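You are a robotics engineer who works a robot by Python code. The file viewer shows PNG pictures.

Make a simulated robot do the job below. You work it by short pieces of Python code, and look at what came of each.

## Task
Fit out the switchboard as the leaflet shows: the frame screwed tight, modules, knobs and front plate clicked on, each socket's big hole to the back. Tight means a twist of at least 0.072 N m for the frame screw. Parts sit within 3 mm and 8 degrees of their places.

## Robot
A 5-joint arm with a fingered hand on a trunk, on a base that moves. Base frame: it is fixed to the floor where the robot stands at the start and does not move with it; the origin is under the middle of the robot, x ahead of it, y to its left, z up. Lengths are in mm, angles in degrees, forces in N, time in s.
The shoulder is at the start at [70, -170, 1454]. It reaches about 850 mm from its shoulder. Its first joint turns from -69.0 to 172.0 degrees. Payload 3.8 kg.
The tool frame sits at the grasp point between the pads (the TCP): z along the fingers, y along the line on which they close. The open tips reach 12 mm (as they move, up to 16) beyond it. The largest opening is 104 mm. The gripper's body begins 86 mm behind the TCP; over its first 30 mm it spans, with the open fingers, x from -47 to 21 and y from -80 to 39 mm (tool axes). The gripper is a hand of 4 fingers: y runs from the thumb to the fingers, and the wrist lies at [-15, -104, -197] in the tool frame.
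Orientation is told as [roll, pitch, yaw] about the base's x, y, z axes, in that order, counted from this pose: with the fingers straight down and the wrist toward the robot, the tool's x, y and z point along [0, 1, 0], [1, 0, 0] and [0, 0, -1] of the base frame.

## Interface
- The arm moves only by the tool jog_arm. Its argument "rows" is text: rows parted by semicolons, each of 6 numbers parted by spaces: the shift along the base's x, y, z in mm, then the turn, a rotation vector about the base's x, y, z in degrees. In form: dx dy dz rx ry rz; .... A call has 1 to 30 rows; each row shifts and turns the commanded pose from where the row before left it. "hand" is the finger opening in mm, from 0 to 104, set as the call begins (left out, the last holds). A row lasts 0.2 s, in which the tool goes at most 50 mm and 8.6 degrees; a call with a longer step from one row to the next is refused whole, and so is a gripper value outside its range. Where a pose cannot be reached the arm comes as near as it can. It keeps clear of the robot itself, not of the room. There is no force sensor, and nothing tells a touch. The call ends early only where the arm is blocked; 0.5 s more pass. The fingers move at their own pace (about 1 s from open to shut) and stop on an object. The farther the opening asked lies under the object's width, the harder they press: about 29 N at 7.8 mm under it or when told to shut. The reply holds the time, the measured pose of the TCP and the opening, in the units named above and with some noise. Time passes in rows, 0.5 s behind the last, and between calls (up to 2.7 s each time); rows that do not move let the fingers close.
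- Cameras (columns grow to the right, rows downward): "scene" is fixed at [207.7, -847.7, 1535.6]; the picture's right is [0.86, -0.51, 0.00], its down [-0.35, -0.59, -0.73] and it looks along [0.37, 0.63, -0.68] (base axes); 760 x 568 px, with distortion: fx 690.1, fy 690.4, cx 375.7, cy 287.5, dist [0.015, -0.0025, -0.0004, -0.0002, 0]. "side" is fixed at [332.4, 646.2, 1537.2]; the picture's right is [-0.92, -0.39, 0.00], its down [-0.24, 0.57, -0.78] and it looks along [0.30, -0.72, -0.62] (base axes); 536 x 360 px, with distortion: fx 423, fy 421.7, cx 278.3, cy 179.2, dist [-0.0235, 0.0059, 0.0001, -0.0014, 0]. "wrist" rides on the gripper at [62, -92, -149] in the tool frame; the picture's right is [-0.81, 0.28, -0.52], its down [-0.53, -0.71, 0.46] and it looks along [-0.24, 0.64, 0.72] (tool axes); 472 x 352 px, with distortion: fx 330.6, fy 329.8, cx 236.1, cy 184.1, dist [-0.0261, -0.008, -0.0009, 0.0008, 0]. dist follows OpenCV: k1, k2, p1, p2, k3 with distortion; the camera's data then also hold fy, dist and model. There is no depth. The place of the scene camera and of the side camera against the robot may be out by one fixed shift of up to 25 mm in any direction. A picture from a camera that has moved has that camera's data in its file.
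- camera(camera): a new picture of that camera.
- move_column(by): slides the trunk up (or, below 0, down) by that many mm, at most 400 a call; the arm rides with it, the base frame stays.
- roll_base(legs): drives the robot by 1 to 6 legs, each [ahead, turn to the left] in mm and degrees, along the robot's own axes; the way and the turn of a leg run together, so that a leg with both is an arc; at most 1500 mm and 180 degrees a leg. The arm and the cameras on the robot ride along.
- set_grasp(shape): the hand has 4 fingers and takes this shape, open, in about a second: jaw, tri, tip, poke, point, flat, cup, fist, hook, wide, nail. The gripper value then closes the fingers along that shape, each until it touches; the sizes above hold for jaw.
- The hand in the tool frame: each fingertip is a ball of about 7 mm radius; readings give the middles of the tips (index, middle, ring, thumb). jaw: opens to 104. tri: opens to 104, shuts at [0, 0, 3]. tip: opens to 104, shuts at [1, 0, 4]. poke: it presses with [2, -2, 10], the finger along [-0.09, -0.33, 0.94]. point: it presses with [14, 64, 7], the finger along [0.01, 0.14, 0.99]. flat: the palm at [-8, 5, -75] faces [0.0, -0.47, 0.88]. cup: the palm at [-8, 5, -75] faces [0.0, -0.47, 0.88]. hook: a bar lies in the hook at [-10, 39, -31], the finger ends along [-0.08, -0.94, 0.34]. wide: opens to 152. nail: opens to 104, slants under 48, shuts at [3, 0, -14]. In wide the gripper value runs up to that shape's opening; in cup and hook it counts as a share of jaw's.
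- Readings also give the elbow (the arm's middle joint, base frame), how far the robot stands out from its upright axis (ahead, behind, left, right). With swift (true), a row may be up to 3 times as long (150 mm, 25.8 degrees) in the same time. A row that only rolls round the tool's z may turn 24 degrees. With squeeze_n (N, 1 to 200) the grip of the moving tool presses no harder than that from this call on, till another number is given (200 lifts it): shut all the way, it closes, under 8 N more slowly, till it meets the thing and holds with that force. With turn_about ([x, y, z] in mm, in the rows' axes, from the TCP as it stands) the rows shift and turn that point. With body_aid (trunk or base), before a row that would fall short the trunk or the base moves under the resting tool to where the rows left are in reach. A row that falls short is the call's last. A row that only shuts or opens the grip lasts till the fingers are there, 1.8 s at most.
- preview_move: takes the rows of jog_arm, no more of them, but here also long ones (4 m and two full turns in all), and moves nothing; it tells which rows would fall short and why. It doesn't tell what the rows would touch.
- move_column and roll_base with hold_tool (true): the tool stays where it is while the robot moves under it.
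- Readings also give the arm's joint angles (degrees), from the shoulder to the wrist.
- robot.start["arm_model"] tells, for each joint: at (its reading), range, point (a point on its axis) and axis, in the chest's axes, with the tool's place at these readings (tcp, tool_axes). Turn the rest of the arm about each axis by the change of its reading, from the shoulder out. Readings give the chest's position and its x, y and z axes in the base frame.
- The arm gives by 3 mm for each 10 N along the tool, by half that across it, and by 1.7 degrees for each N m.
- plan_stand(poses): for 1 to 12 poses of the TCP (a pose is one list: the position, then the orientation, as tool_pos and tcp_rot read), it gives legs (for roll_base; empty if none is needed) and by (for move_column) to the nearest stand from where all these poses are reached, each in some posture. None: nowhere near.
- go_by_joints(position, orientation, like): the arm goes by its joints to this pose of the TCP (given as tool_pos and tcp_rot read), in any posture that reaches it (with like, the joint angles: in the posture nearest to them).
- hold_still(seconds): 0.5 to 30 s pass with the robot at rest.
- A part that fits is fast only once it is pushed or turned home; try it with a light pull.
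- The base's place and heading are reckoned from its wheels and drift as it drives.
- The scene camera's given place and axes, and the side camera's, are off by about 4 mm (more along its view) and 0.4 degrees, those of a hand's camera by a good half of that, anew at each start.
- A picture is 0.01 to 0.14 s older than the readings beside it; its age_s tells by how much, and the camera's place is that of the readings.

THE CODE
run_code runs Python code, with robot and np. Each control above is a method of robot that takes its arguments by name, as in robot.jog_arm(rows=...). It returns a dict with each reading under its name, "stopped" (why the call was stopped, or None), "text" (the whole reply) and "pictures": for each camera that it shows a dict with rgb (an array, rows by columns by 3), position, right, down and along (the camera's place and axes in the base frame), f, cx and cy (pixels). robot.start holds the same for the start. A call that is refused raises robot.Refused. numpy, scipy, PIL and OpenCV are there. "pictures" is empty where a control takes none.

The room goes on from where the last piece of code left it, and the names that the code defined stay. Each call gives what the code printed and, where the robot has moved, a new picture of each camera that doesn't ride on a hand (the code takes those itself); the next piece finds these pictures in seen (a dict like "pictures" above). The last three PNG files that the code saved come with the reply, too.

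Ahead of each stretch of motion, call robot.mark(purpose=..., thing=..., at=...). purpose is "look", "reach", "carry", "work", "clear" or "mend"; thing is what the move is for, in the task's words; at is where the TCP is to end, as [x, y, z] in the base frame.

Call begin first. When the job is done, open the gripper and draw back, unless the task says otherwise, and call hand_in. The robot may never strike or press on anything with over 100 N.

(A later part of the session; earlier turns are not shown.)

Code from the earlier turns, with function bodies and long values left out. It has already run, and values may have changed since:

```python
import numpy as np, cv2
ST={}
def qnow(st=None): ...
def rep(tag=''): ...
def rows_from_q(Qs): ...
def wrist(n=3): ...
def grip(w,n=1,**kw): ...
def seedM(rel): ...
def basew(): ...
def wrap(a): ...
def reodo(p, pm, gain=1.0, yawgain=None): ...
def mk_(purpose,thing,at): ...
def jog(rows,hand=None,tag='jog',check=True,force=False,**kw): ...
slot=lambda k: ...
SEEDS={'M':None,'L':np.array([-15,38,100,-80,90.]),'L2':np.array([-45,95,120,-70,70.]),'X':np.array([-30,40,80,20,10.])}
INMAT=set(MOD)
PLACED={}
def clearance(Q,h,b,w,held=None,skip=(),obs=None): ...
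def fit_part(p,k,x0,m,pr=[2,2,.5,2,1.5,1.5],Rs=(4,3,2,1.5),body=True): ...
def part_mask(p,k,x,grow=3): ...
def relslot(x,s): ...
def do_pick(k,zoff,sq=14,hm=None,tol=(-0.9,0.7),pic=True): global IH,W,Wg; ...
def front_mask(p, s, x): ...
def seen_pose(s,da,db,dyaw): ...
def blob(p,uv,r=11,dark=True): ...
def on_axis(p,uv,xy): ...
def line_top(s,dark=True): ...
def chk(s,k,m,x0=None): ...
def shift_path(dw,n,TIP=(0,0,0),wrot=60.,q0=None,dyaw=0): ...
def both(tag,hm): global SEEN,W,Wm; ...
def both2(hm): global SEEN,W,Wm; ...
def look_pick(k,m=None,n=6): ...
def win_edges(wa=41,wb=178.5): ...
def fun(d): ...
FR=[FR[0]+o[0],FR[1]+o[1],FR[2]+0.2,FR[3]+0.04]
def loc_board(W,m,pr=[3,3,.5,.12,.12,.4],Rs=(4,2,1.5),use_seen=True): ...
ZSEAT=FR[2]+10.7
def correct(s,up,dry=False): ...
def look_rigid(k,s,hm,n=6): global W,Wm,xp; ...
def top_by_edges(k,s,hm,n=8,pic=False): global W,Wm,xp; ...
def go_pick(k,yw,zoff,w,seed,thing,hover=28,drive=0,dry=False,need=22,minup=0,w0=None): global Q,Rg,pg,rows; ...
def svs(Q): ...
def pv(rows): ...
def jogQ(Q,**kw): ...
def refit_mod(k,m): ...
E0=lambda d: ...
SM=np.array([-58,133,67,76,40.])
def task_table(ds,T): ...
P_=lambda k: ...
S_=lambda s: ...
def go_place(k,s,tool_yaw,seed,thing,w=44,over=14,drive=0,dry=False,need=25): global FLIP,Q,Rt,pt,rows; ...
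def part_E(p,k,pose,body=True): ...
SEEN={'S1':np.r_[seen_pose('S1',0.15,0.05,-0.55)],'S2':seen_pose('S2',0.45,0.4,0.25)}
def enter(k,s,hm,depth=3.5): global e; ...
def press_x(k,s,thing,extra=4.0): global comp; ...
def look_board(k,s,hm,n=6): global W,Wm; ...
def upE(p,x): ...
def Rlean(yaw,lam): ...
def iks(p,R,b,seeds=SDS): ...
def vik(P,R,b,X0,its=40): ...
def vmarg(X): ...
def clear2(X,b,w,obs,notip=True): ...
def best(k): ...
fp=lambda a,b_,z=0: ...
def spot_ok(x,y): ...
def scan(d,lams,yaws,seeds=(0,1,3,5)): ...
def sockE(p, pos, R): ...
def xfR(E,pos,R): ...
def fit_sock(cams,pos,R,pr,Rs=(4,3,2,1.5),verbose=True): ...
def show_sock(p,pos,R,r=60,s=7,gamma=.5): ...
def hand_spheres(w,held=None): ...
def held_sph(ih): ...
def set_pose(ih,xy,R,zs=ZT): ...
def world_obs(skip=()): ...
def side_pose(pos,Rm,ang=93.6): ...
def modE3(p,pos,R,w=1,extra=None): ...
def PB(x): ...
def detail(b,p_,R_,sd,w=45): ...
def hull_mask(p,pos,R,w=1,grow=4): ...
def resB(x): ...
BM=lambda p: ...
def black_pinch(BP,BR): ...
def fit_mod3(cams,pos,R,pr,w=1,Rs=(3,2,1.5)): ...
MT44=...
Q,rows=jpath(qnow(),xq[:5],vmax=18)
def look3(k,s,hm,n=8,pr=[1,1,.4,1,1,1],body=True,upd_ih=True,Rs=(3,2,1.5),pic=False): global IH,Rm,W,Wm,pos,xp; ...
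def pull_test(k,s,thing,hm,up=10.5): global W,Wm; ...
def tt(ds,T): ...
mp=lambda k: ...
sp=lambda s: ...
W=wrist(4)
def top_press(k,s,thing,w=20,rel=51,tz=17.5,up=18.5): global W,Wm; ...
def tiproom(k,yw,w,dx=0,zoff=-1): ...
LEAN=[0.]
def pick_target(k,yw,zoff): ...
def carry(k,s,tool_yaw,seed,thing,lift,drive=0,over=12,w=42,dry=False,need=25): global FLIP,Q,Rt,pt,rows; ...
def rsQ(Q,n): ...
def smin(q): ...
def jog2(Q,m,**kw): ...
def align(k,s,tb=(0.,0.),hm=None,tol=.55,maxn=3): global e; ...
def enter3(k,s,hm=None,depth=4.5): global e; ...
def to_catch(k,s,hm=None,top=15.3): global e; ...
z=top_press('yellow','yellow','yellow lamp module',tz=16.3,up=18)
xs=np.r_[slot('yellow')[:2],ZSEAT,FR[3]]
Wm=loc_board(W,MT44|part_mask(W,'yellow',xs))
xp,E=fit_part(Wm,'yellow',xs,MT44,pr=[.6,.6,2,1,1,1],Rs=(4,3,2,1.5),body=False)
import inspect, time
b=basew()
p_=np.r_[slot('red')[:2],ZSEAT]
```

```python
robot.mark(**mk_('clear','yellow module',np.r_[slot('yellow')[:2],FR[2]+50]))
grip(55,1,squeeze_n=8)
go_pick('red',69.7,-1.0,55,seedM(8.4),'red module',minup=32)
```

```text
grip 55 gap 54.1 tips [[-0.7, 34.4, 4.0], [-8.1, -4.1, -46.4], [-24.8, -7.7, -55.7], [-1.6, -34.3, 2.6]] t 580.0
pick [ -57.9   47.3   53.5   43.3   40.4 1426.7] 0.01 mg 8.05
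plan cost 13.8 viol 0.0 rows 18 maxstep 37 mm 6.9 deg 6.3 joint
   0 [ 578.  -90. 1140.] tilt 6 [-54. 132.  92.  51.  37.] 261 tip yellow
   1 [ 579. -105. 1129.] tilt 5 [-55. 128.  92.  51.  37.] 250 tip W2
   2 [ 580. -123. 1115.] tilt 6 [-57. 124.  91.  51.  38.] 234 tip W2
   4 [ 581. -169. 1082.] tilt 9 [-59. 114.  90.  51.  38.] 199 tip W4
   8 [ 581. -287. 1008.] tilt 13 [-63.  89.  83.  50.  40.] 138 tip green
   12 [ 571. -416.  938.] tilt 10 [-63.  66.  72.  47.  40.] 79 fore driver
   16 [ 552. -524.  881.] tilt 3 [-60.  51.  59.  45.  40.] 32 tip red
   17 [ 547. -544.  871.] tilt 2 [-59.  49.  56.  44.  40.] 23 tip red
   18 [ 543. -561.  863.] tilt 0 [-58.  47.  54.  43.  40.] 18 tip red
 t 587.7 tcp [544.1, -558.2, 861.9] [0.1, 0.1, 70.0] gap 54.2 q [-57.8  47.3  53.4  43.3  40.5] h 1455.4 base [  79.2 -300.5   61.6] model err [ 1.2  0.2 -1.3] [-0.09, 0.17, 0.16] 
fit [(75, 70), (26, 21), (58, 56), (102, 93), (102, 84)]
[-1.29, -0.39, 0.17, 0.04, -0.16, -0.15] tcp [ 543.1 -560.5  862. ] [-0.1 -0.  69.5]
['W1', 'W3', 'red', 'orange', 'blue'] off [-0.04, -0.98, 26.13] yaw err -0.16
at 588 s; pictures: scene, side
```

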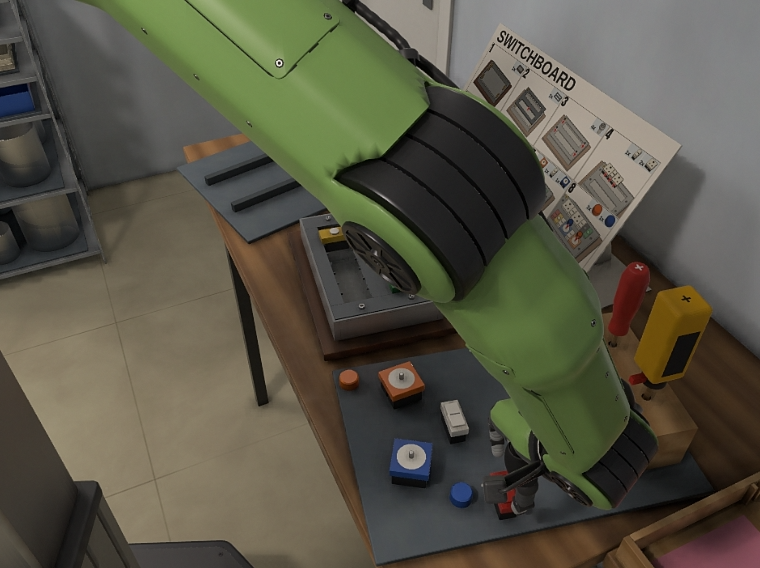

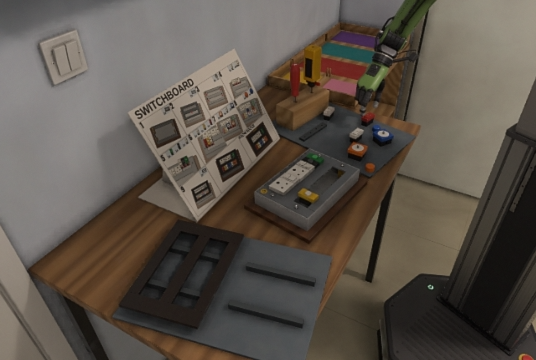

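```python
do_pick('red',-0.8,sq=5,hm=MT44,tol=(-1.2,1.0))
carry('red','red',FR[3]+180,SM,'red module',0,dry=True)
```

```text
t 588.7 z 836.6 rot [-0.2, 0.0, 69.8] gap 54.2 tips [-0.7, 34.4, 4.0] [-9.0, -3.2, -46.5] [-1.6, -34.3, 2.6] trunk 59.0
fit [(75, 74), (0, 0), (32, 31), (95, 86), (102, 84)]
[0.28, 0.24, -1.33, -0.02, -0.17, -0.05] tcp [ 543.1 -560.5  835.6] [-0.3  0.  69.5]
off [-0.13, -0.93, -0.23]
grip 0 gap 42.4 tips [[0.0, 26.4, 3.6], [-7.7, -2.6, -52.0], [-25.7, -7.5, -59.7], [-0.6, -29.0, 2.8]] t 590.0
fit [(75, 75), (0, 0), (93, 79), (102, 83)]
[0.27, 0.24, -1.17, -0.05, -0.16, -0.03] tcp [ 543.3 -560.5  835.4] [-0.3  0.1 69.5]
fit [(70, 64)]
part [542.95, -560.54, 835.85, 69.21, 0.12, 0.14] d [0.07, 0.86, 0.01, -0.48, 0.12, 0.14] sd [0.07, 0.08, 0.12, 0.14, 0.12, 0.2]
in hand [0.28, -0.18, -0.43] yaw in hand -0.31
place [585.04, -68.29, 863.57] [ -0.4  -0.1 165.6] [ -49.1  137.1   87.6   61.7   46.9 1113.8] 0.0 mg 9.94
plan cost 17.0 viol 0.4 rows 20 maxstep 37 mm 6.0 deg 5.6 joint
   0 [ 544. -561.  836.] tilt 0 [-58.  47.  53.  43.  40.] 3 held table
   1 [ 551. -549.  849.] tilt 2 [-59.  50.  55.  45.  41.] 15 held table
   2 [ 558. -534.  863.] tilt 4 [-60.  52.  56.  48.  41.] 29 held table
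   5 [ 580. -468.  913.] tilt 10 [-63.  63.  63.  55.  42.] 48 held W1
   10 [ 599. -314. 1000.] tilt 17 [-63.  88.  75.  62.  44.] 110 fore reddriver
   15 [ 595. -165. 1098.] tilt 13 [-56. 115.  84.  63.  46.] 198 held W4
   19 [ 587.  -82. 1166.] tilt 2 [-50. 134.  87.  62.  47.] 269 held yellow
   20 [ 585.  -68. 1178.] tilt 0 [-49. 137.  88.  62.  47.] 282 held yellow
at 590 s; pictures: scene, side, v162.png
```

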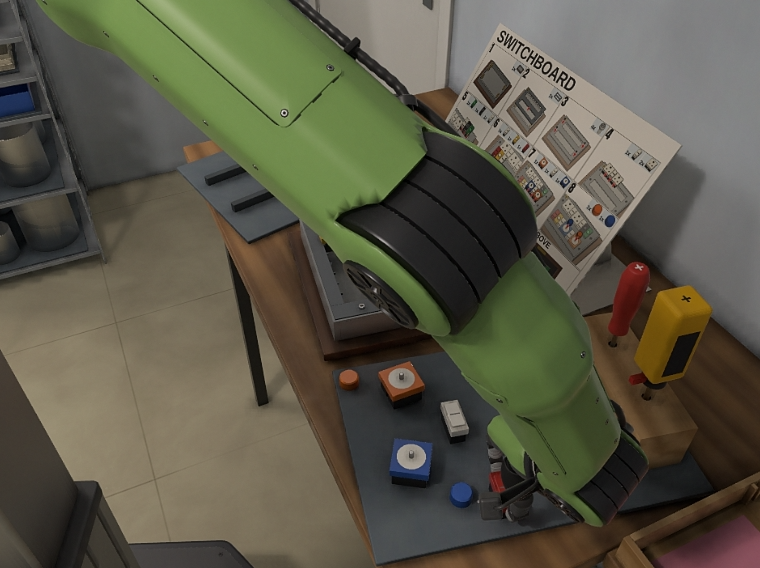

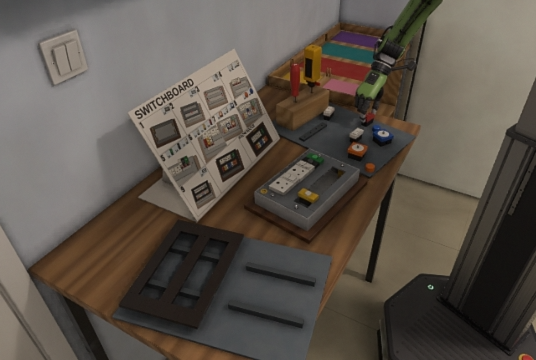

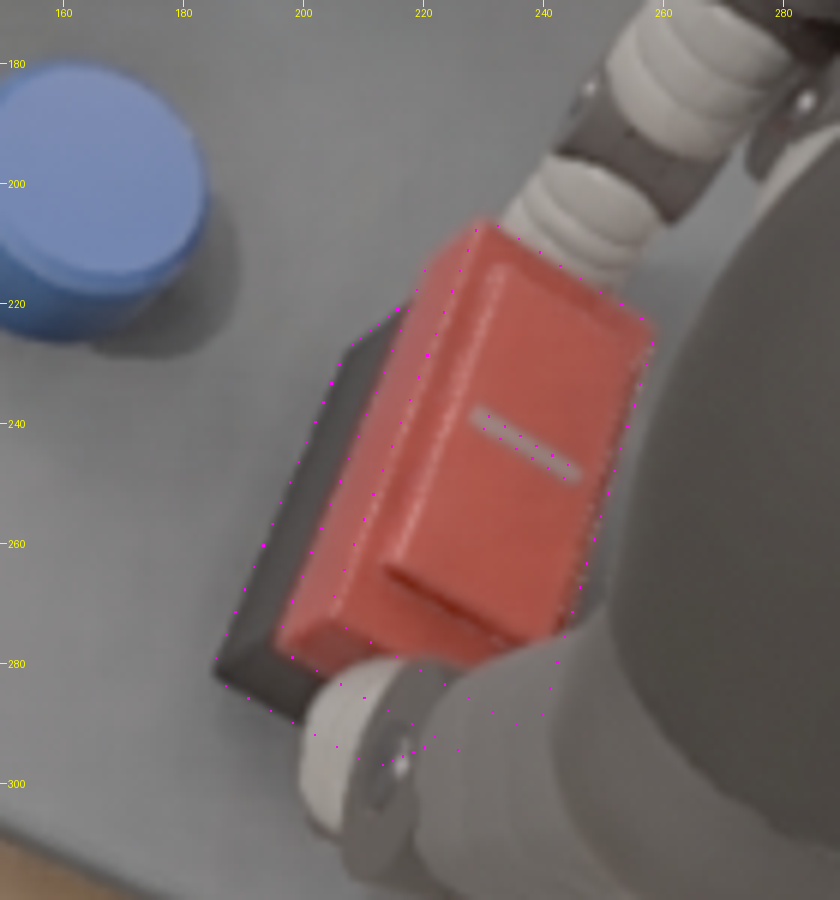

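```python
carry('red','red',FR[3]+180,SM,'red module',15)
e=look3('red','red',MT44,pr=[1,1,.4,2,1,1],pic=True)
```

```text
place [585.04, -68.29, 863.57] [ -0.4  -0.1 165.6] [ -49.1  137.1   87.6   61.7   46.9 1113.8] 0.0 mg 9.94
plan cost 16.6 viol 0.1 rows 20 maxstep 37 mm 6.2 deg 5.8 joint
   0 [ 544. -561.  851.] tilt 0 [-58.  47.  53.  43.  40.] 18 held table
   1 [ 548. -546.  861.] tilt 2 [-59.  49.  56.  44.  40.] 25 held knobblue
   2 [ 553. -528.  873.] tilt 4 [-60.  52.  58.  46.  41.] 30 held W1
   5 [ 569. -457.  917.] tilt 10 [-63.  62.  66.  50.  41.] 50 held W1
   10 [ 587. -306. 1007.] tilt 17 [-63.  87.  78.  57.  43.] 122 held green
   15 [ 590. -162. 1109.] tilt 12 [-57. 116.  85.  62.  46.] 210 held W4
   19 [ 586.  -82. 1180.] tilt 2 [-50. 134.  87.  62.  47.] 283 held yellow
   20 [ 585.  -68. 1193.] tilt 0 [-49. 137.  88.  62.  47.] 297 held yellow
tcp [ 584.1  -68.  1195.2] down -301.0420068920728
 t 599.1 tcp [582.6, -66.6, 893.7] [0.0, -0.2, 165.9] gap 42.3 q [-49.  137.3  87.3  62.5  47.4] h 1141.4 base [  79.6 -299.8   61.6] model err [ 0.5 -2.  -0.4] [0.02, -0.01, 0.03] 
fit [(44, 44), (56, 56), (0, 0), (14, 13), (22, 3), (0, 0), (5, 5)]
[0.51, 1.28, 0.61, 0.07, 0.03, -0.01] tcp [585.  -67.4 894. ] [ -0.1  -0.2 165.6]
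fit [(57, 47)]
d [-0.12, 0.33, -0.1, 0.03, -0.11, -0.36] sd [0.16, 0.16, 0.35, 0.24, 0.31, 0.15]
bottom in slot axes [-0.5, 0.95, 11.71] top [-0.49, 1.12, 41.01] yaw -0.36 lean toward a,b [0.03, 0.32]
at 599 s; pictures: scene, side, v163.png
```

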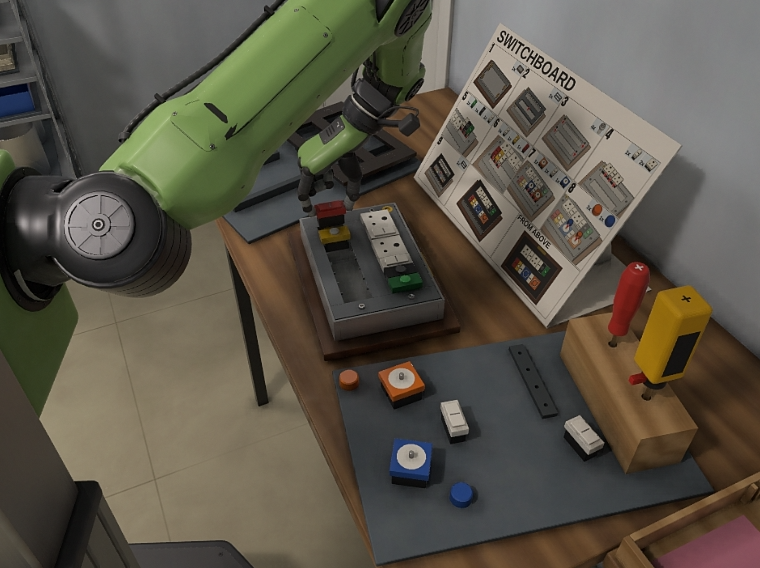

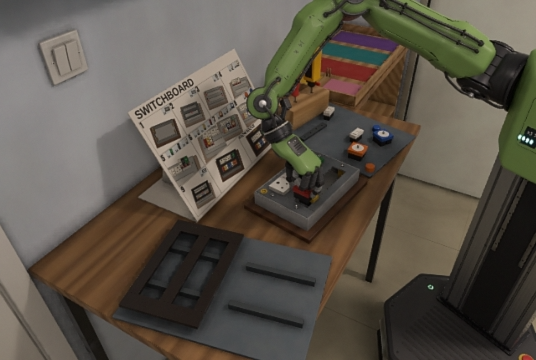

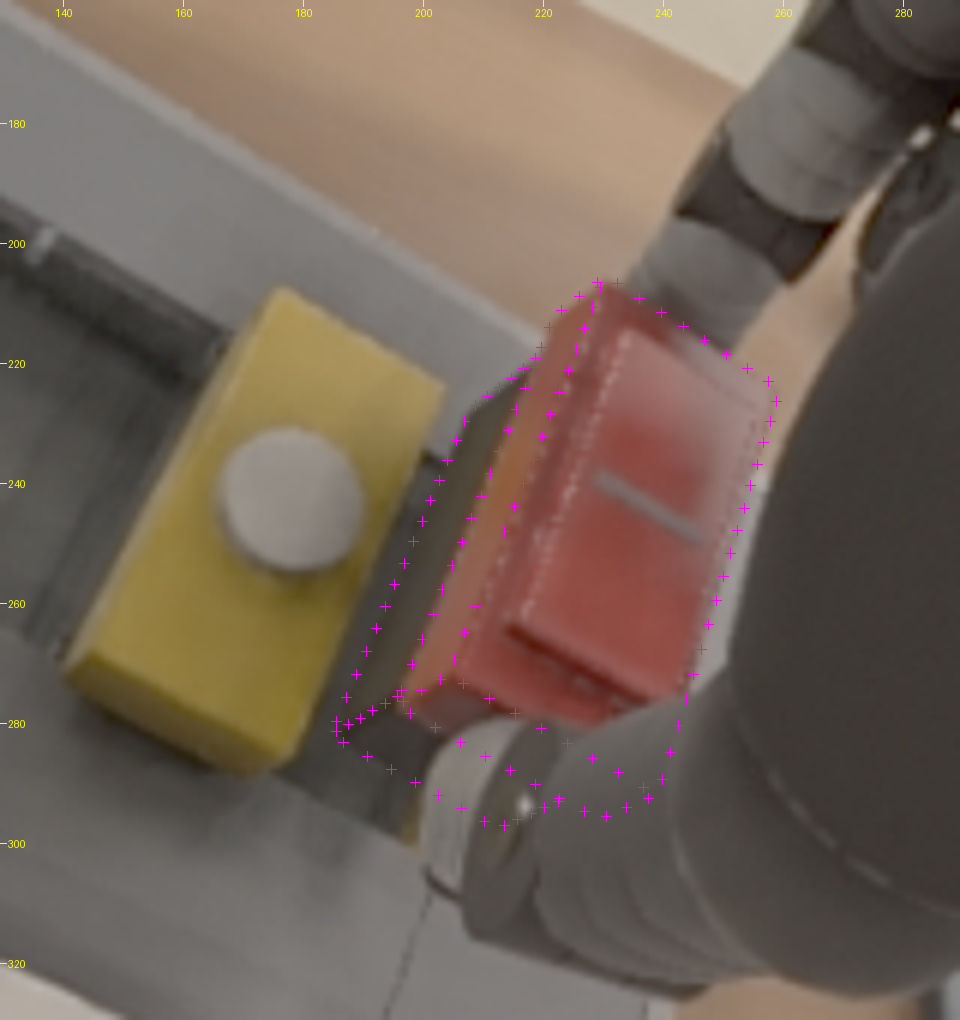

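```python
reodo(W,Wm,.6,.2)
robot.mark(**mk_('carry','red module',np.r_[slot('red')[:2],FR[2]+16]))
ok=align('red','red',tb=(0,0.3)); print(ok)
if ok: ok=enter3('red','red'); print(ok)
```

```text
nudge [0.32, -0.76, 0.0] [[0.4, -0.75, -0.47, -0.02, 0.14, -0.09]] dz -0.47
fit [(45, 26), (56, 56), (0, 0), (18, 8), (26, 19), (0, 0), (5, 5)]
[0.34, -1.24, 0.54, -0.18, 0.09, 0.13] tcp [586.2 -69.1 886.3] [  0.   -0.1 165.7]
fit [(44, 38)]
d [0.1, -0.02, -0.05, 0.22, -0.12, 0.11] sd [0.12, 0.11, 0.25, 0.3, 0.23, 0.14]
bottom in slot axes [1.28, -0.33, 4.02] top [1.19, -0.23, 33.32] yaw -0.08 lean toward a,b [-0.18, 0.18]
nudge [-0.97, 0.84, 0.0] [[-1.04, 0.83, 0.59, -0.0, -0.12, 0.15]] dz 0.59
fit [(44, 26), (56, 56), (0, 0), (18, 14), (22, 15), (0, 0), (5, 5)]
[-0.69, -1.21, 0.86, -0.16, 0.1, 0.14] tcp [585.7 -67.5 886.3] [  0.1  -0.2 165.7]
fit [(47, 39)]
d [0.1, -0.02, -0.05, 0.19, -0.09, 0.12] sd [0.12, 0.11, 0.25, 0.3, 0.23, 0.14]
bottom in slot axes [0.28, 1.06, 4.01] top [0.3, 1.18, 33.3] yaw -0.07 lean toward a,b [0.03, 0.23]
nudge [-0.42, -0.6, 0.0] [[-0.34, -0.58, -0.29, -0.05, 0.14, -0.02]] dz -0.29
fit [(44, 25), (57, 57), (0, 0), (17, 12), (23, 16), (0, 0), (5, 5)]
[-0.16, -0.48, 0.31, -0.15, 0.04, 0.21] tcp [585.5 -68.2 885.9] [  0.2  -0.3 165.8]
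fit [(44, 38)]
d [0.1, -0.0, -0.04, 0.21, -0.09, 0.14] sd [0.12, 0.11, 0.25, 0.3, 0.23, 0.14]
bottom in slot axes [0.23, 0.34, 3.55] top [0.28, 0.51, 32.85] yaw 0.02 lean toward a,b [0.1, 0.33]
True
fit [(44, 25), (56, 56), (0, 0), (18, 12), (23, 16), (0, 0), (5, 5)]
[1.17, -0.77, 1.13, -0.13, 0.0, 0.22] tcp [585.1 -68.3 877.8] [  0.2  -0.2 165.8]
fit [(39, 34)]
d [0.23, 0.01, -0.23, -0.79, -0.4, -0.02] sd [0.26, 0.25, 0.57, 0.43, 0.59, 0.23]
bottom in slot axes [0.37, -0.16, -4.66] top [0.07, 0.47, 24.64] yaw -0.14 lean toward a,b [-0.6, 1.23]
compression 0.019371337041889092
True
at 602 s; pictures: scene, side, v164.png
```

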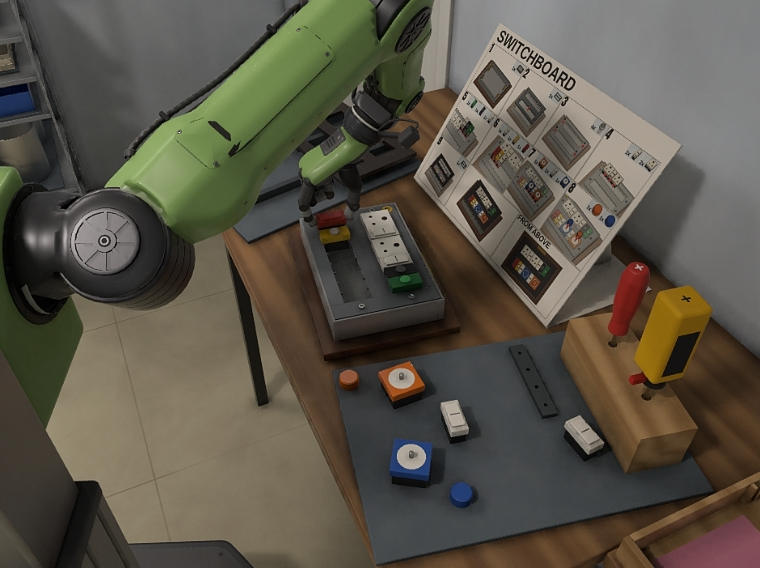

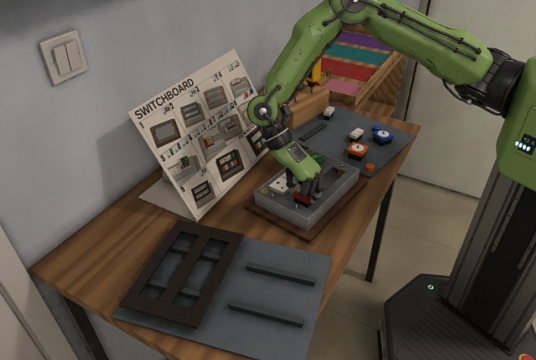

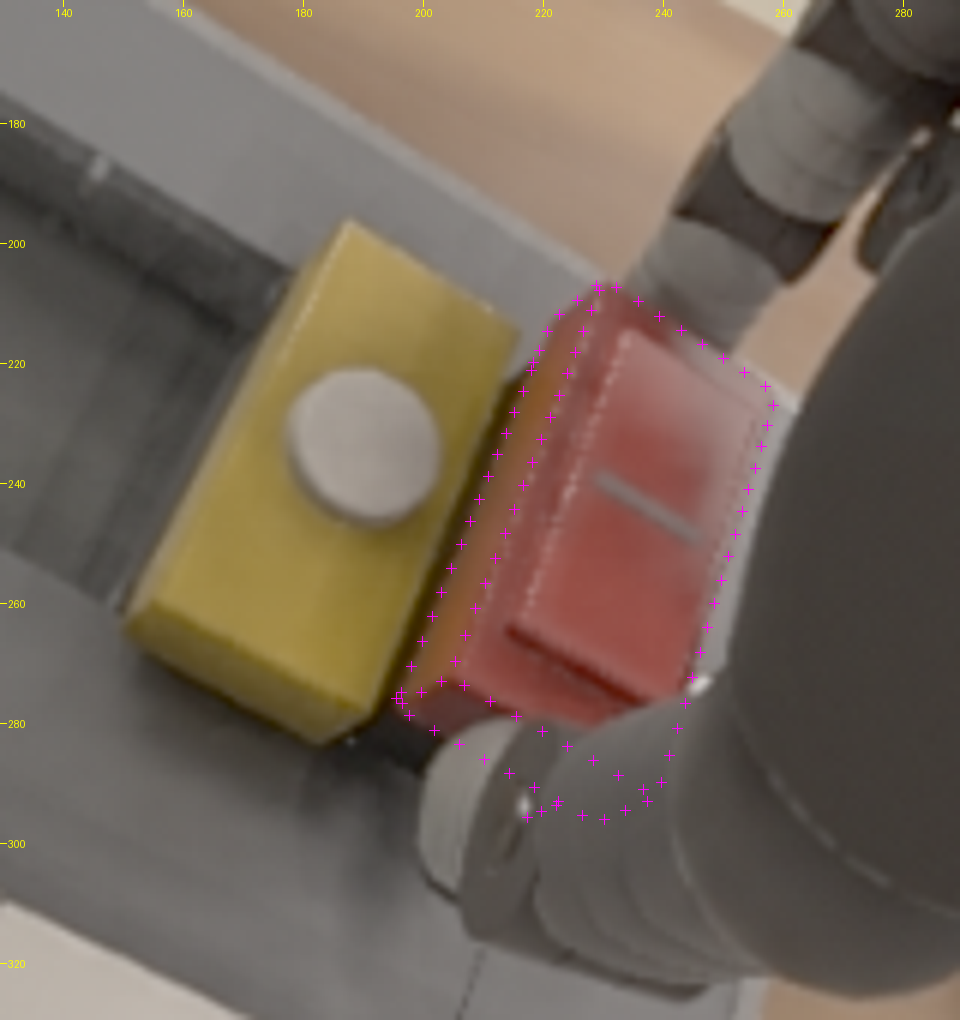

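```python
print(to_catch('red','red'))
```

```text
t 603.0 z 869.5 rot [-0.1, -0.2, 165.9] gap 42.1 tips [0.0, 26.4, 3.6] [-8.1, -3.3, -56.4] [-0.6, -29.0, 2.8] trunk 371.0
fit [(44, 25), (58, 58), (0, 0), (19, 18), (22, 14), (0, 0), (5, 5)]
[0.02, -0.08, 1.03, -0.16, 0.07, 0.18] tcp [585.  -68.2 869.6] [  0.1  -0.1 165.8]
fit [(17, 15)]
d [-0.06, 0.22, 0.63, -0.35, -0.19, 0.33] sd [0.4, 0.43, 0.98, 0.94, 0.85, 0.41]
bottom in slot axes [-0.25, 0.21, -11.98] top [-0.4, 0.62, 17.32] yaw 0.24 lean toward a,b [-0.31, 0.79]
compression 1.1652391716851298 tcp 16.348080442514174
17.320809019780132
at 603 s; pictures: scene, side, a.png
```

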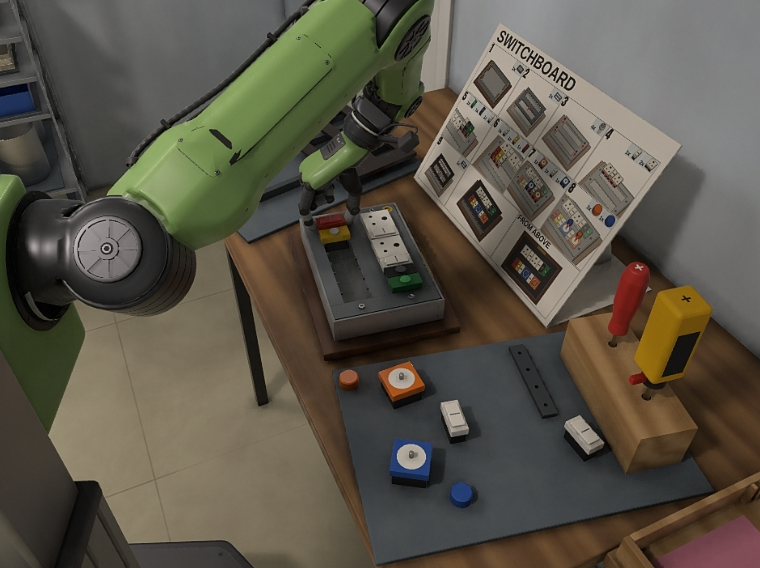

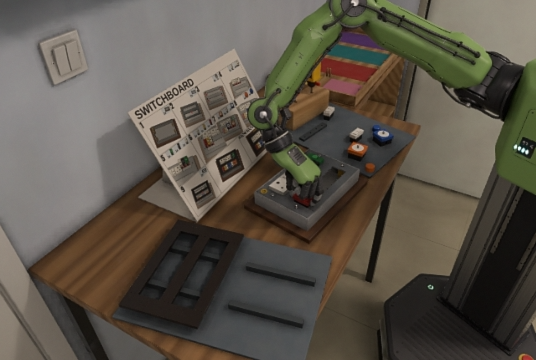

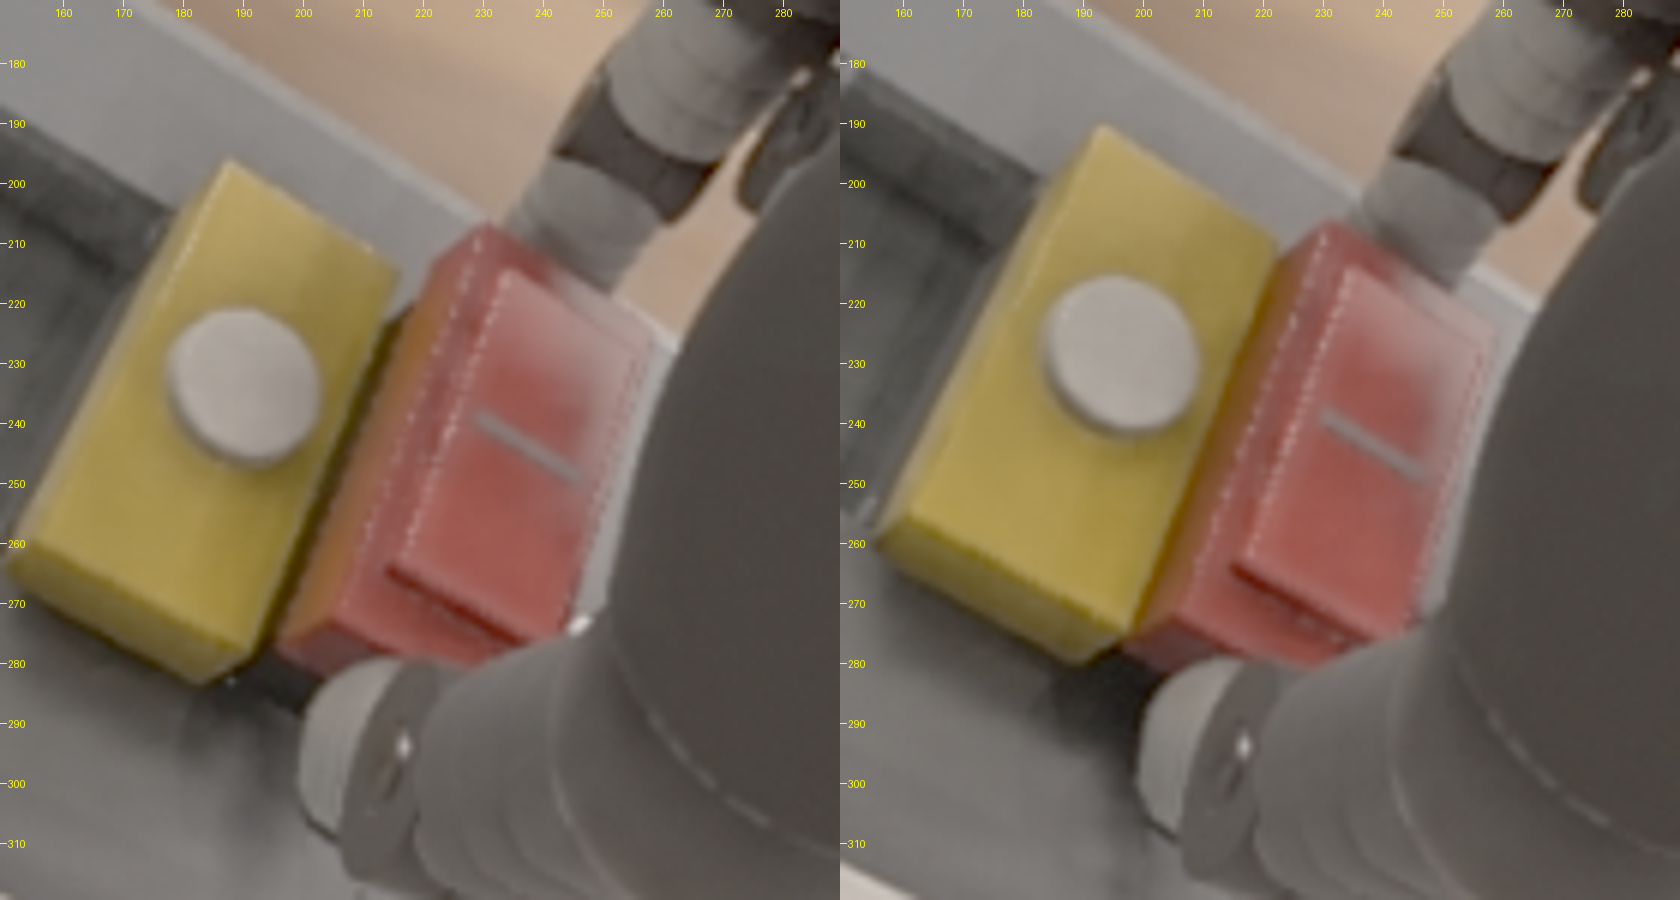

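```python
print(top_press('red','red','red module',w=20,tz=19,up=21))
```

```text
grip 51 gap 50.9 tips [[0.0, 32.3, 4.3], [-7.3, -4.0, -46.9], [-25.3, -7.2, -55.7], [-0.1, -32.4, 3.5]] t 604.7
grip 20 gap 21.5 tips [[0.3, 17.1, 3.7], [-7.3, -4.0, -46.9], [-25.4, -7.1, -55.2], [0.1, -17.5, 3.5]] t 607.2
press t 608.2 z 878.6 rot [-0.2, -0.1, 165.9] gap 21.0 tips [0.4, 15.2, 3.0] [-7.3, -4.8, -49.0] [0.4, -17.0, 3.1] trunk 365.0
tcp 24.555773531013983 compression 5.555773531013983
24.555773531013983
at 608 s; pictures: scene, side, b.png
```

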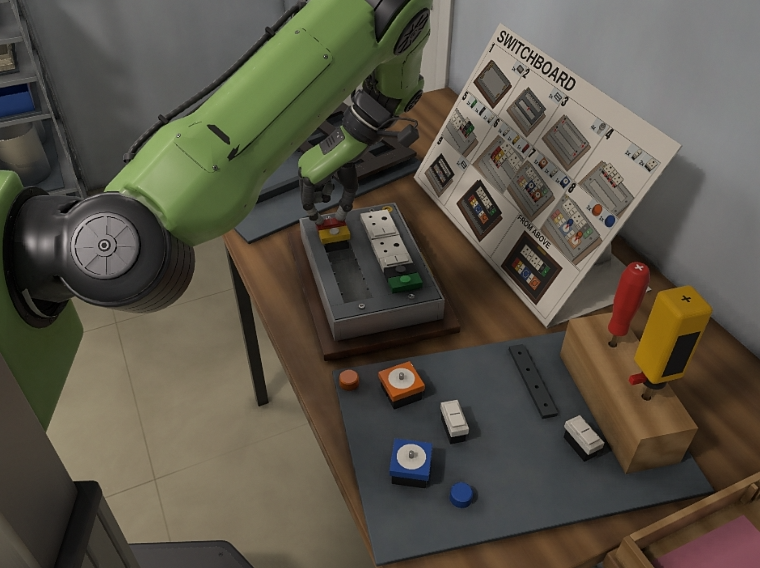

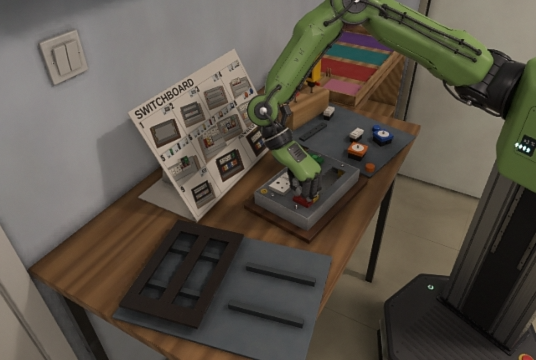

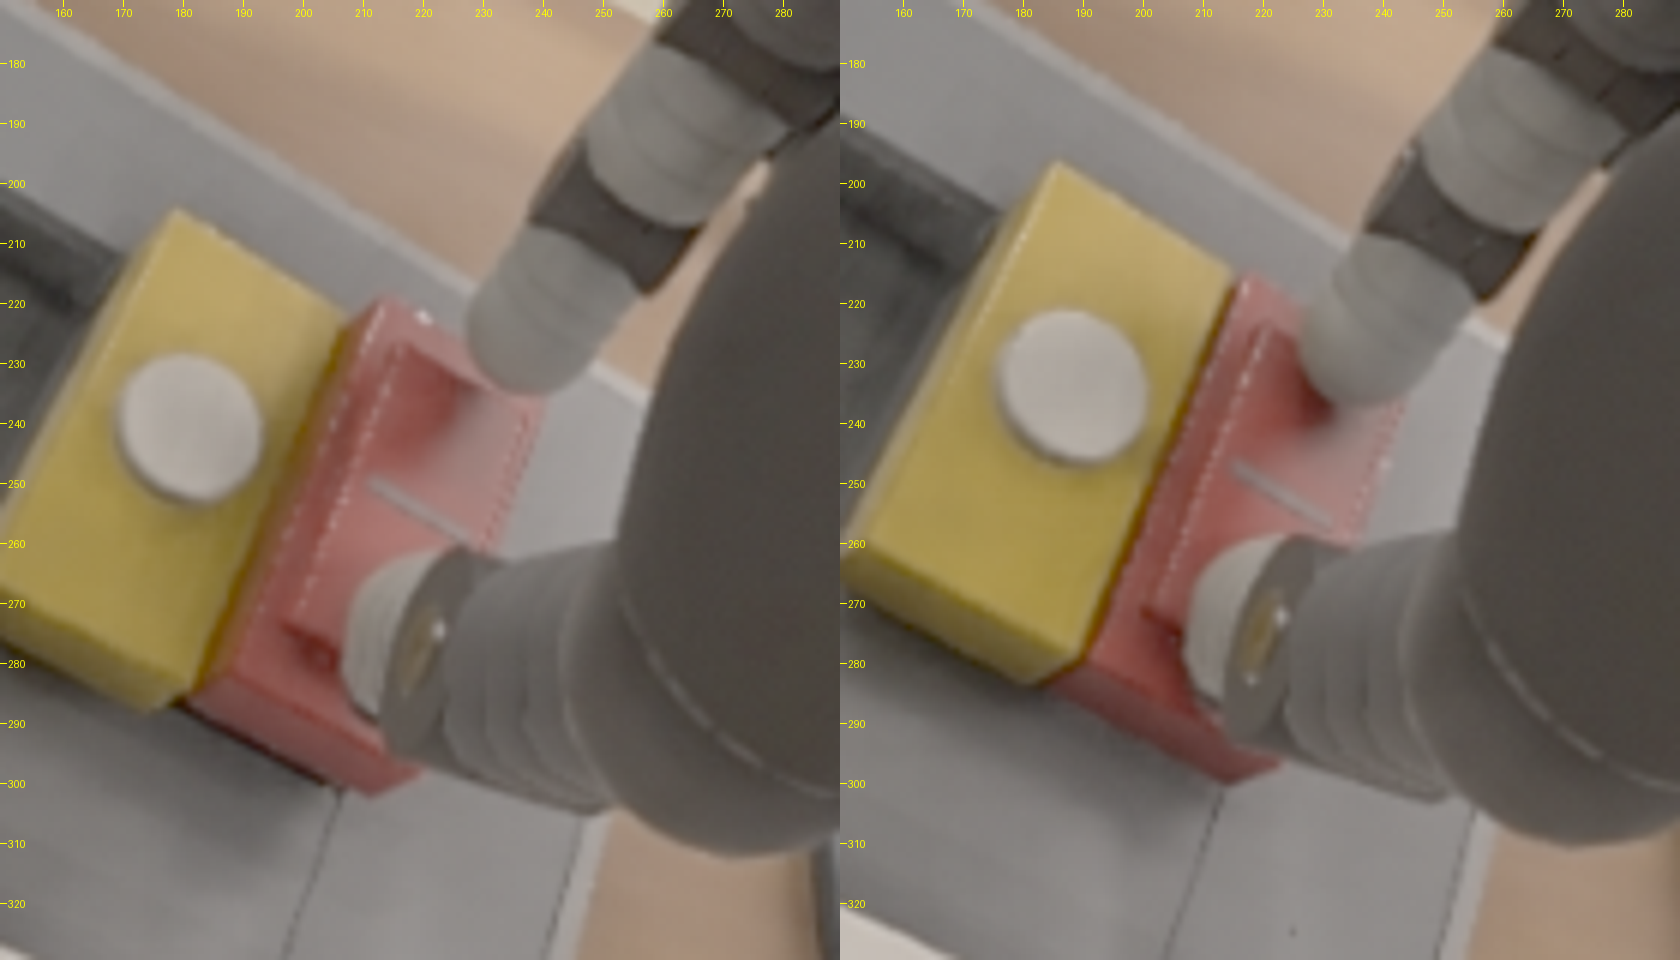

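```python
pull_test('red','red','red module',MT44)
```

```text
grip 51 gap 49.2 tips [[-0.3, 32.3, 4.6], [-9.4, -4.6, -47.9], [-24.2, -6.6, -55.3], [-0.3, -33.8, 3.2]] t 610.0
grip 0 gap 41.0 tips [[-0.1, 27.4, 3.5], [-9.3, -3.1, -50.3], [-25.2, -7.3, -58.8], [-0.8, -28.7, 2.4]] t 612.0
pull t 612.8 z 872.5 rot [0.0, -0.4, 165.9] gap 39.4 tips [0.2, 26.3, 3.5] [-8.6, -4.3, -51.7] [-0.7, -27.0, 3.7] trunk 367.0
tcp from 14.611369568158011 to 19.226222518295117
(s, k, m, x0=None)
at 613 s; pictures: scene, side, a.png
```

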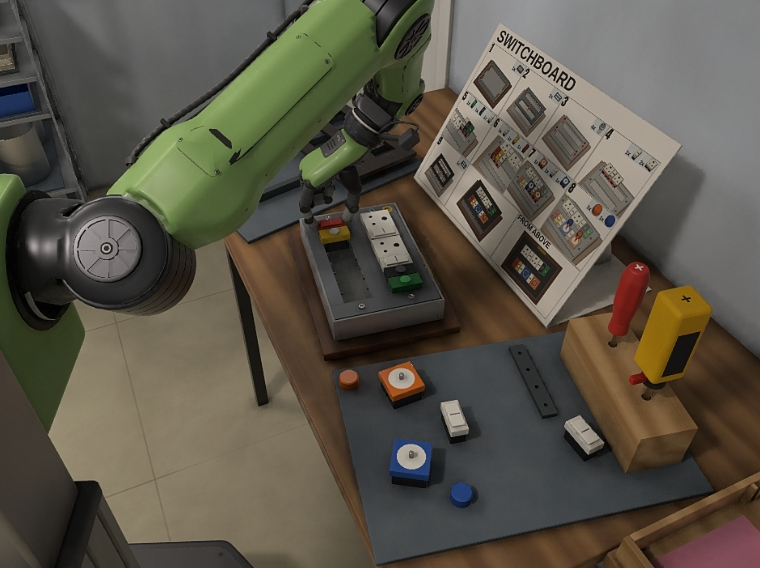

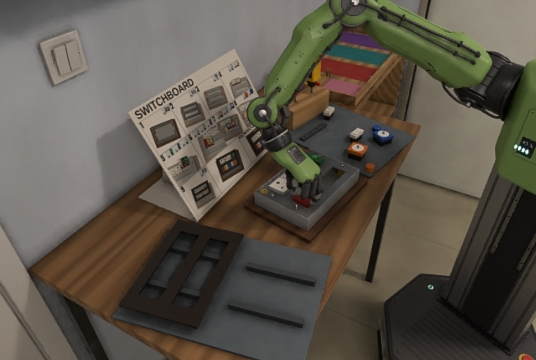

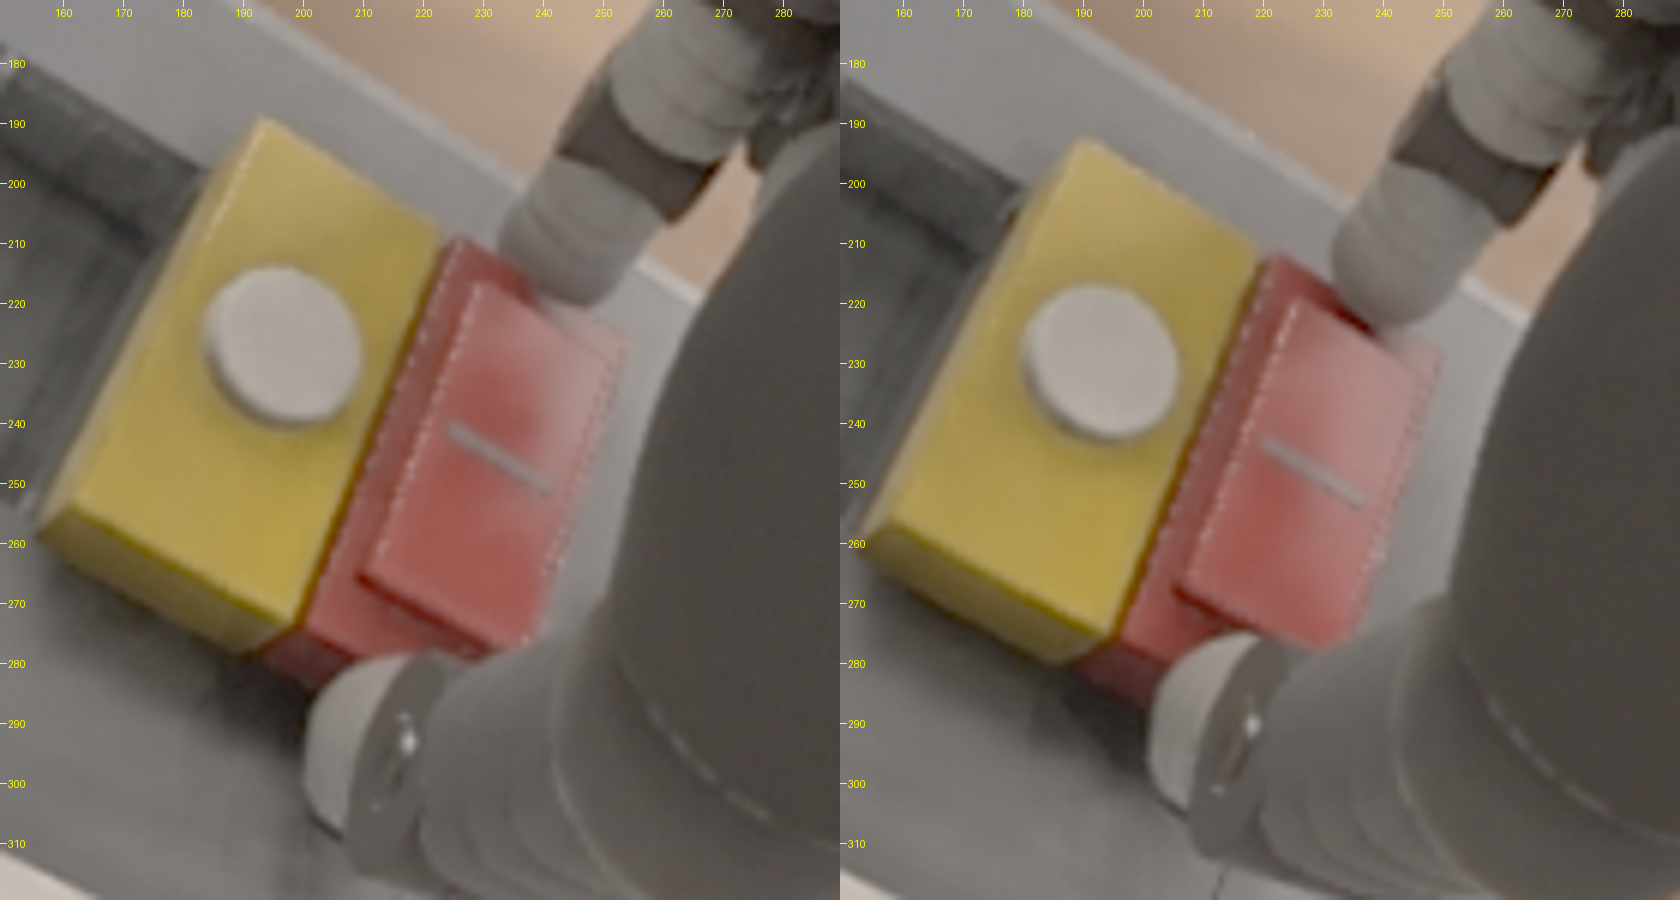

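```python
W=wrist(8); Wm=loc_board(W,MT44|part_mask(W,'red',seen_pose('red',0,0,0)))
x2=chk('red','red',MT44); x3=chk('yellow','yellow',MT44)
PLACED['red']='red'; SEEN['red']=seen_pose('red',0.1,0.3,0)
print(tiproom('W1',72.2,55))
go_pick('W1',72.2,-1.0,55,seedM(10.9),'white switch',minup=32,dry=True)
p_=np.r_[slot('Wc')[:2],ZSEAT]
obs=world_obs(('W1',))
for lam in (0,-3,-6):
    print(lam); detail(basew(),p_,Rlean(FR[3]+180,lam),SM,45)
```

```text
fit [(44, 26), (58, 58), (0, 0), (19, 17), (23, 17), (0, 0), (5, 5)]
[0.26, -0.7, 0.95, -0.15, -0.02, 0.2] tcp [585.7 -68.  873.5] [  0.1  -0.3 165.8]
fit [(51, 43)]
part [584.66, -69.48, 864.57, -14.59, 0.39, -0.32] d [-0.49, -0.87, 0.57, 0.15, 0.39, -0.32] sd [0.32, 0.29, 0.6, 0.25, 0.47, 0.55]
bottom in slot axes [-0.09, -0.77, -18.02] top [-0.25, -0.97, 11.27] yaw 0.15 lean toward a,b [-0.32, -0.39]
fit [(74, 68)]
part [579.72, -90.72, 864.28, -14.43, -0.02, -0.21] d [0.04, -0.18, 0.28, 0.31, -0.02, -0.21] sd [0.16, 0.14, 0.34, 0.15, 0.41, 0.29]
bottom in slot axes [0.49, -0.27, -18.32] top [0.38, -0.26, 10.98] yaw 0.31 lean toward a,b [-0.21, 0.01]
(18.1, 'orange')
pick [ -58.5   52.6   74.5   23.8   43.6 1424.2] 0.0 mg 7.47
plan cost 12.5 viol 0.0 rows 17 maxstep 37 mm 7.3 deg 6.4 joint
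   0 [ 585.  -66. 1207.] tilt 0 [-49. 137.  87.  63.  47.] 329 tip red
   1 [ 586.  -78. 1192.] tilt 2 [-50. 134.  87.  62.  47.] 313 tip red
   2 [ 586.  -93. 1174.] tilt 4 [-51. 130.  88.  61.  47.] 294 tip W2
   4 [ 586. -131. 1131.] tilt 8 [-55. 121.  88.  58.  47.] 249 tip W2
   8 [ 583. -233. 1034.] tilt 12 [-61.  97.  87.  48.  46.] 149 tip green
   12 [ 573. -347.  944.] tilt 9 [-62.  73.  83.  36.  44.] 89 tip orange-shaft
   16 [ 556. -435.  875.] tilt 2 [-59.  55.  76.  25.  44.] 26 tip W1
   17 [ 553. -450.  863.] tilt 0 [-59.  53.  74.  24.  44.] 18 tip W1
0
[  80. -299.   61.] [ -60.  132.   91.   51.   38. 1208.] 0.0 m6 ['upper 337 box', 'fore 137 W2', 'wrist 78 W2', 'cam 121 W4'] [[-0.02, -0.01, -0.22, 0.21, -0.02, -0.3], [0.18, 0.11, 0.01, 0.12, 0.17, -1.42]]
-3
[  80. -299.   61.] [ -59.  130.   92.   49.   36. 1211.] 0.0 m7 ['upper 331 reddriver', 'fore 138 W2', 'wrist 78 W2', 'cam 117 W4'] [[-0.02, -0.01, -0.22, 0.21, -0.02, -0.3], [0.18, 0.11, 0.01, 0.1, 0.17, -1.36]]
-6
[  80. -299.   61.] [ -58.  128.   94.   47.   33. 1214.] 0.0 m8 ['upper 325 reddriver', 'fore 138 W2', 'wrist 78 W2', 'cam 113 W4'] [[-0.01, -0.01, -0.22, 0.21, -0.01, -0.31], [0.17, 0.11, 0.01, 0.09, 0.18, -1.31]]
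at 613 s; pictures: none, as the robot has not moved
```

```python
SEEN['red']=seen_pose('red',-0.2,-0.7,0.1); SEEN['yellow']=seen_pose('yellow',0.35,-0.2,0.2)
robot.mark(**mk_('clear','red module',np.r_[slot('red')[:2],FR[2]+50]))
grip(55,1,squeeze_n=8)
go_pick('W1',72.2,-1.0,55,seedM(10.9),'white switch',minup=32)
```

```text
grip 55 gap 54.1 tips [[0.1, 34.2, 3.6], [-9.2, -3.9, -47.9], [-24.9, -6.8, -57.1], [0.0, -34.8, 3.1]] t 614.0
pick [ -58.5   52.6   74.5   23.8   43.6 1424.1] 0.0 mg 7.47
plan cost 12.4 viol 0.0 rows 17 maxstep 37 mm 7.3 deg 6.4 joint
   0 [ 584.  -66. 1206.] tilt 0 [-49. 137.  87.  63.  47.] 328 tip red
   1 [ 585.  -78. 1191.] tilt 2 [-50. 134.  87.  62.  47.] 312 tip red
   2 [ 585.  -93. 1173.] tilt 4 [-51. 130.  88.  61.  47.] 293 tip W2
   4 [ 585. -131. 1130.] tilt 8 [-55. 121.  88.  58.  47.] 248 tip W2
   8 [ 583. -233. 1033.] tilt 12 [-61.  97.  87.  48.  46.] 149 tip green
   12 [ 572. -347.  944.] tilt 8 [-62.  73.  83.  36.  44.] 89 tip orange-shaft
   16 [ 556. -435.  875.] tilt 2 [-59.  55.  76.  25.  44.] 26 tip W1
   17 [ 553. -450.  863.] tilt 0 [-59.  53.  74.  24.  44.] 18 tip W1
clock: 621.3
tool_pos: [567.8, -362.8, 931.8]
tcp_rot: [3.2, -6.4, 93.6]
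finger_gap: 54.3
shape: tip
fingertips: [[0.1, 34.2, 3.6], [-8.4, -3.6, -47.2], [-24.9, -6.8, -57.1], [0.0, -34.8, 3.1]]
joint angles: [-62.0, 68.8, 0.0, 82.5, 0.0, 33.1, 43.8]
elbow: [496.4, -552.1, 1372.3]
out of reach, approached as far as the arm can: row 13 (row 13: the arm can't take that pose from this posture; short by 12.0 mm and 2.0 degrees)
joints allow a turn about the tool's z of: [0.0, 0.0]
trunk travel left (down, up): [-908.0, 32.0]
robot x, y, heading: [80.1, -299.8, 61.7]
stands out: [272.0, 272.0, 309.0
Traceback (most recent call last):
  File "code404", line 4, in <module>
    go_pick('W1',72.2,-1.0,55,seedM(10.9),'white switch',minup=32)
    ~~~~~~~^^^^^^^^^^^^^^^^^^^^^^^^^^^^^^^^^^^^^^^^^^^^^^^^^^^^^^^
  File "code281", line 13, in jogQ
    if 'out of reach' in r['text']: print(r['text'][:600]); raise RuntimeError('fell short')
                                                            ^^^^^^^^^^^^^^^^^^^^^^^^^^^^^^^^
RuntimeError: fell short
at 621 s; pictures: scene, side
```

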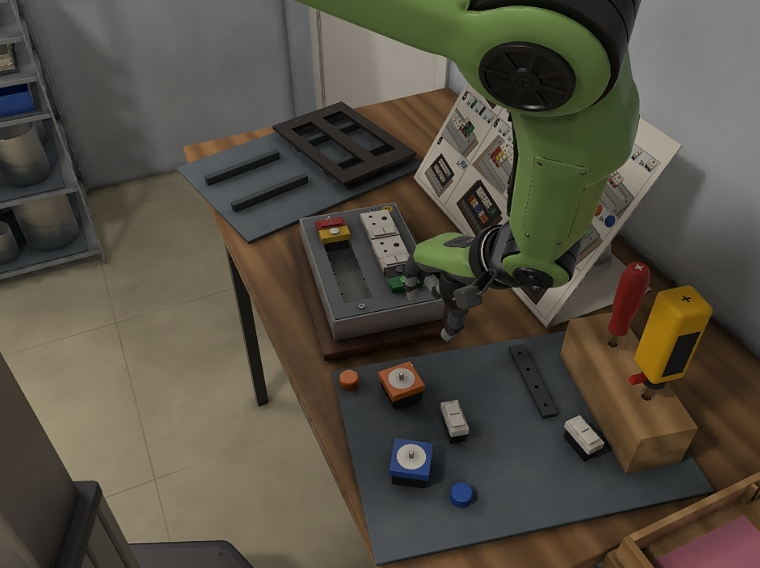

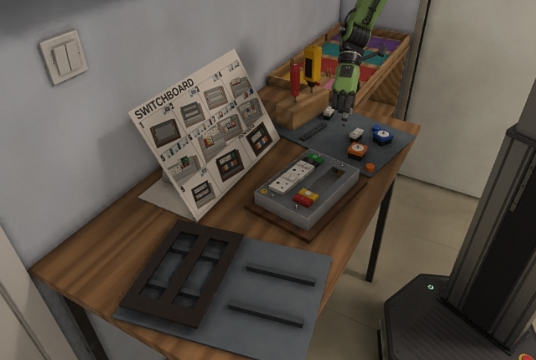

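```python
rep()
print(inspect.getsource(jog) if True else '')
Qt=Q[-1].copy(); q0=qnow()
Q2=np.array([q0+(Qt-q0)*t for t in np.linspace(0,1,6)])
c=clearance(Q2,ST['chest position'][2],basew(),55); print(np.round(c[0]),c[1])
print(pv(rows_from_q(Q2))[:300])
```

```text
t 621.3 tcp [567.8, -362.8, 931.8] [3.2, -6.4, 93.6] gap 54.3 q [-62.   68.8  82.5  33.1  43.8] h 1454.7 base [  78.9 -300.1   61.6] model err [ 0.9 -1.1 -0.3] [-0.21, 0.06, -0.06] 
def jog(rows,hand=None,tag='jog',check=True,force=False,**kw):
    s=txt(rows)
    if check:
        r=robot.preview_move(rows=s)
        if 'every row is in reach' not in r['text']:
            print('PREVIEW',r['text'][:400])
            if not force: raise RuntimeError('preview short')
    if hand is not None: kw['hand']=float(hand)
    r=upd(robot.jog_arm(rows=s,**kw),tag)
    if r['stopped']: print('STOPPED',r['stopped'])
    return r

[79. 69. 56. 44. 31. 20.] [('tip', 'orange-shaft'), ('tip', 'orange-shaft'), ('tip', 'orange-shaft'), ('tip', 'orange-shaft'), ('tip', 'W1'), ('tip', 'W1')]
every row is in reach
at 621 s; pictures: scene, side
```

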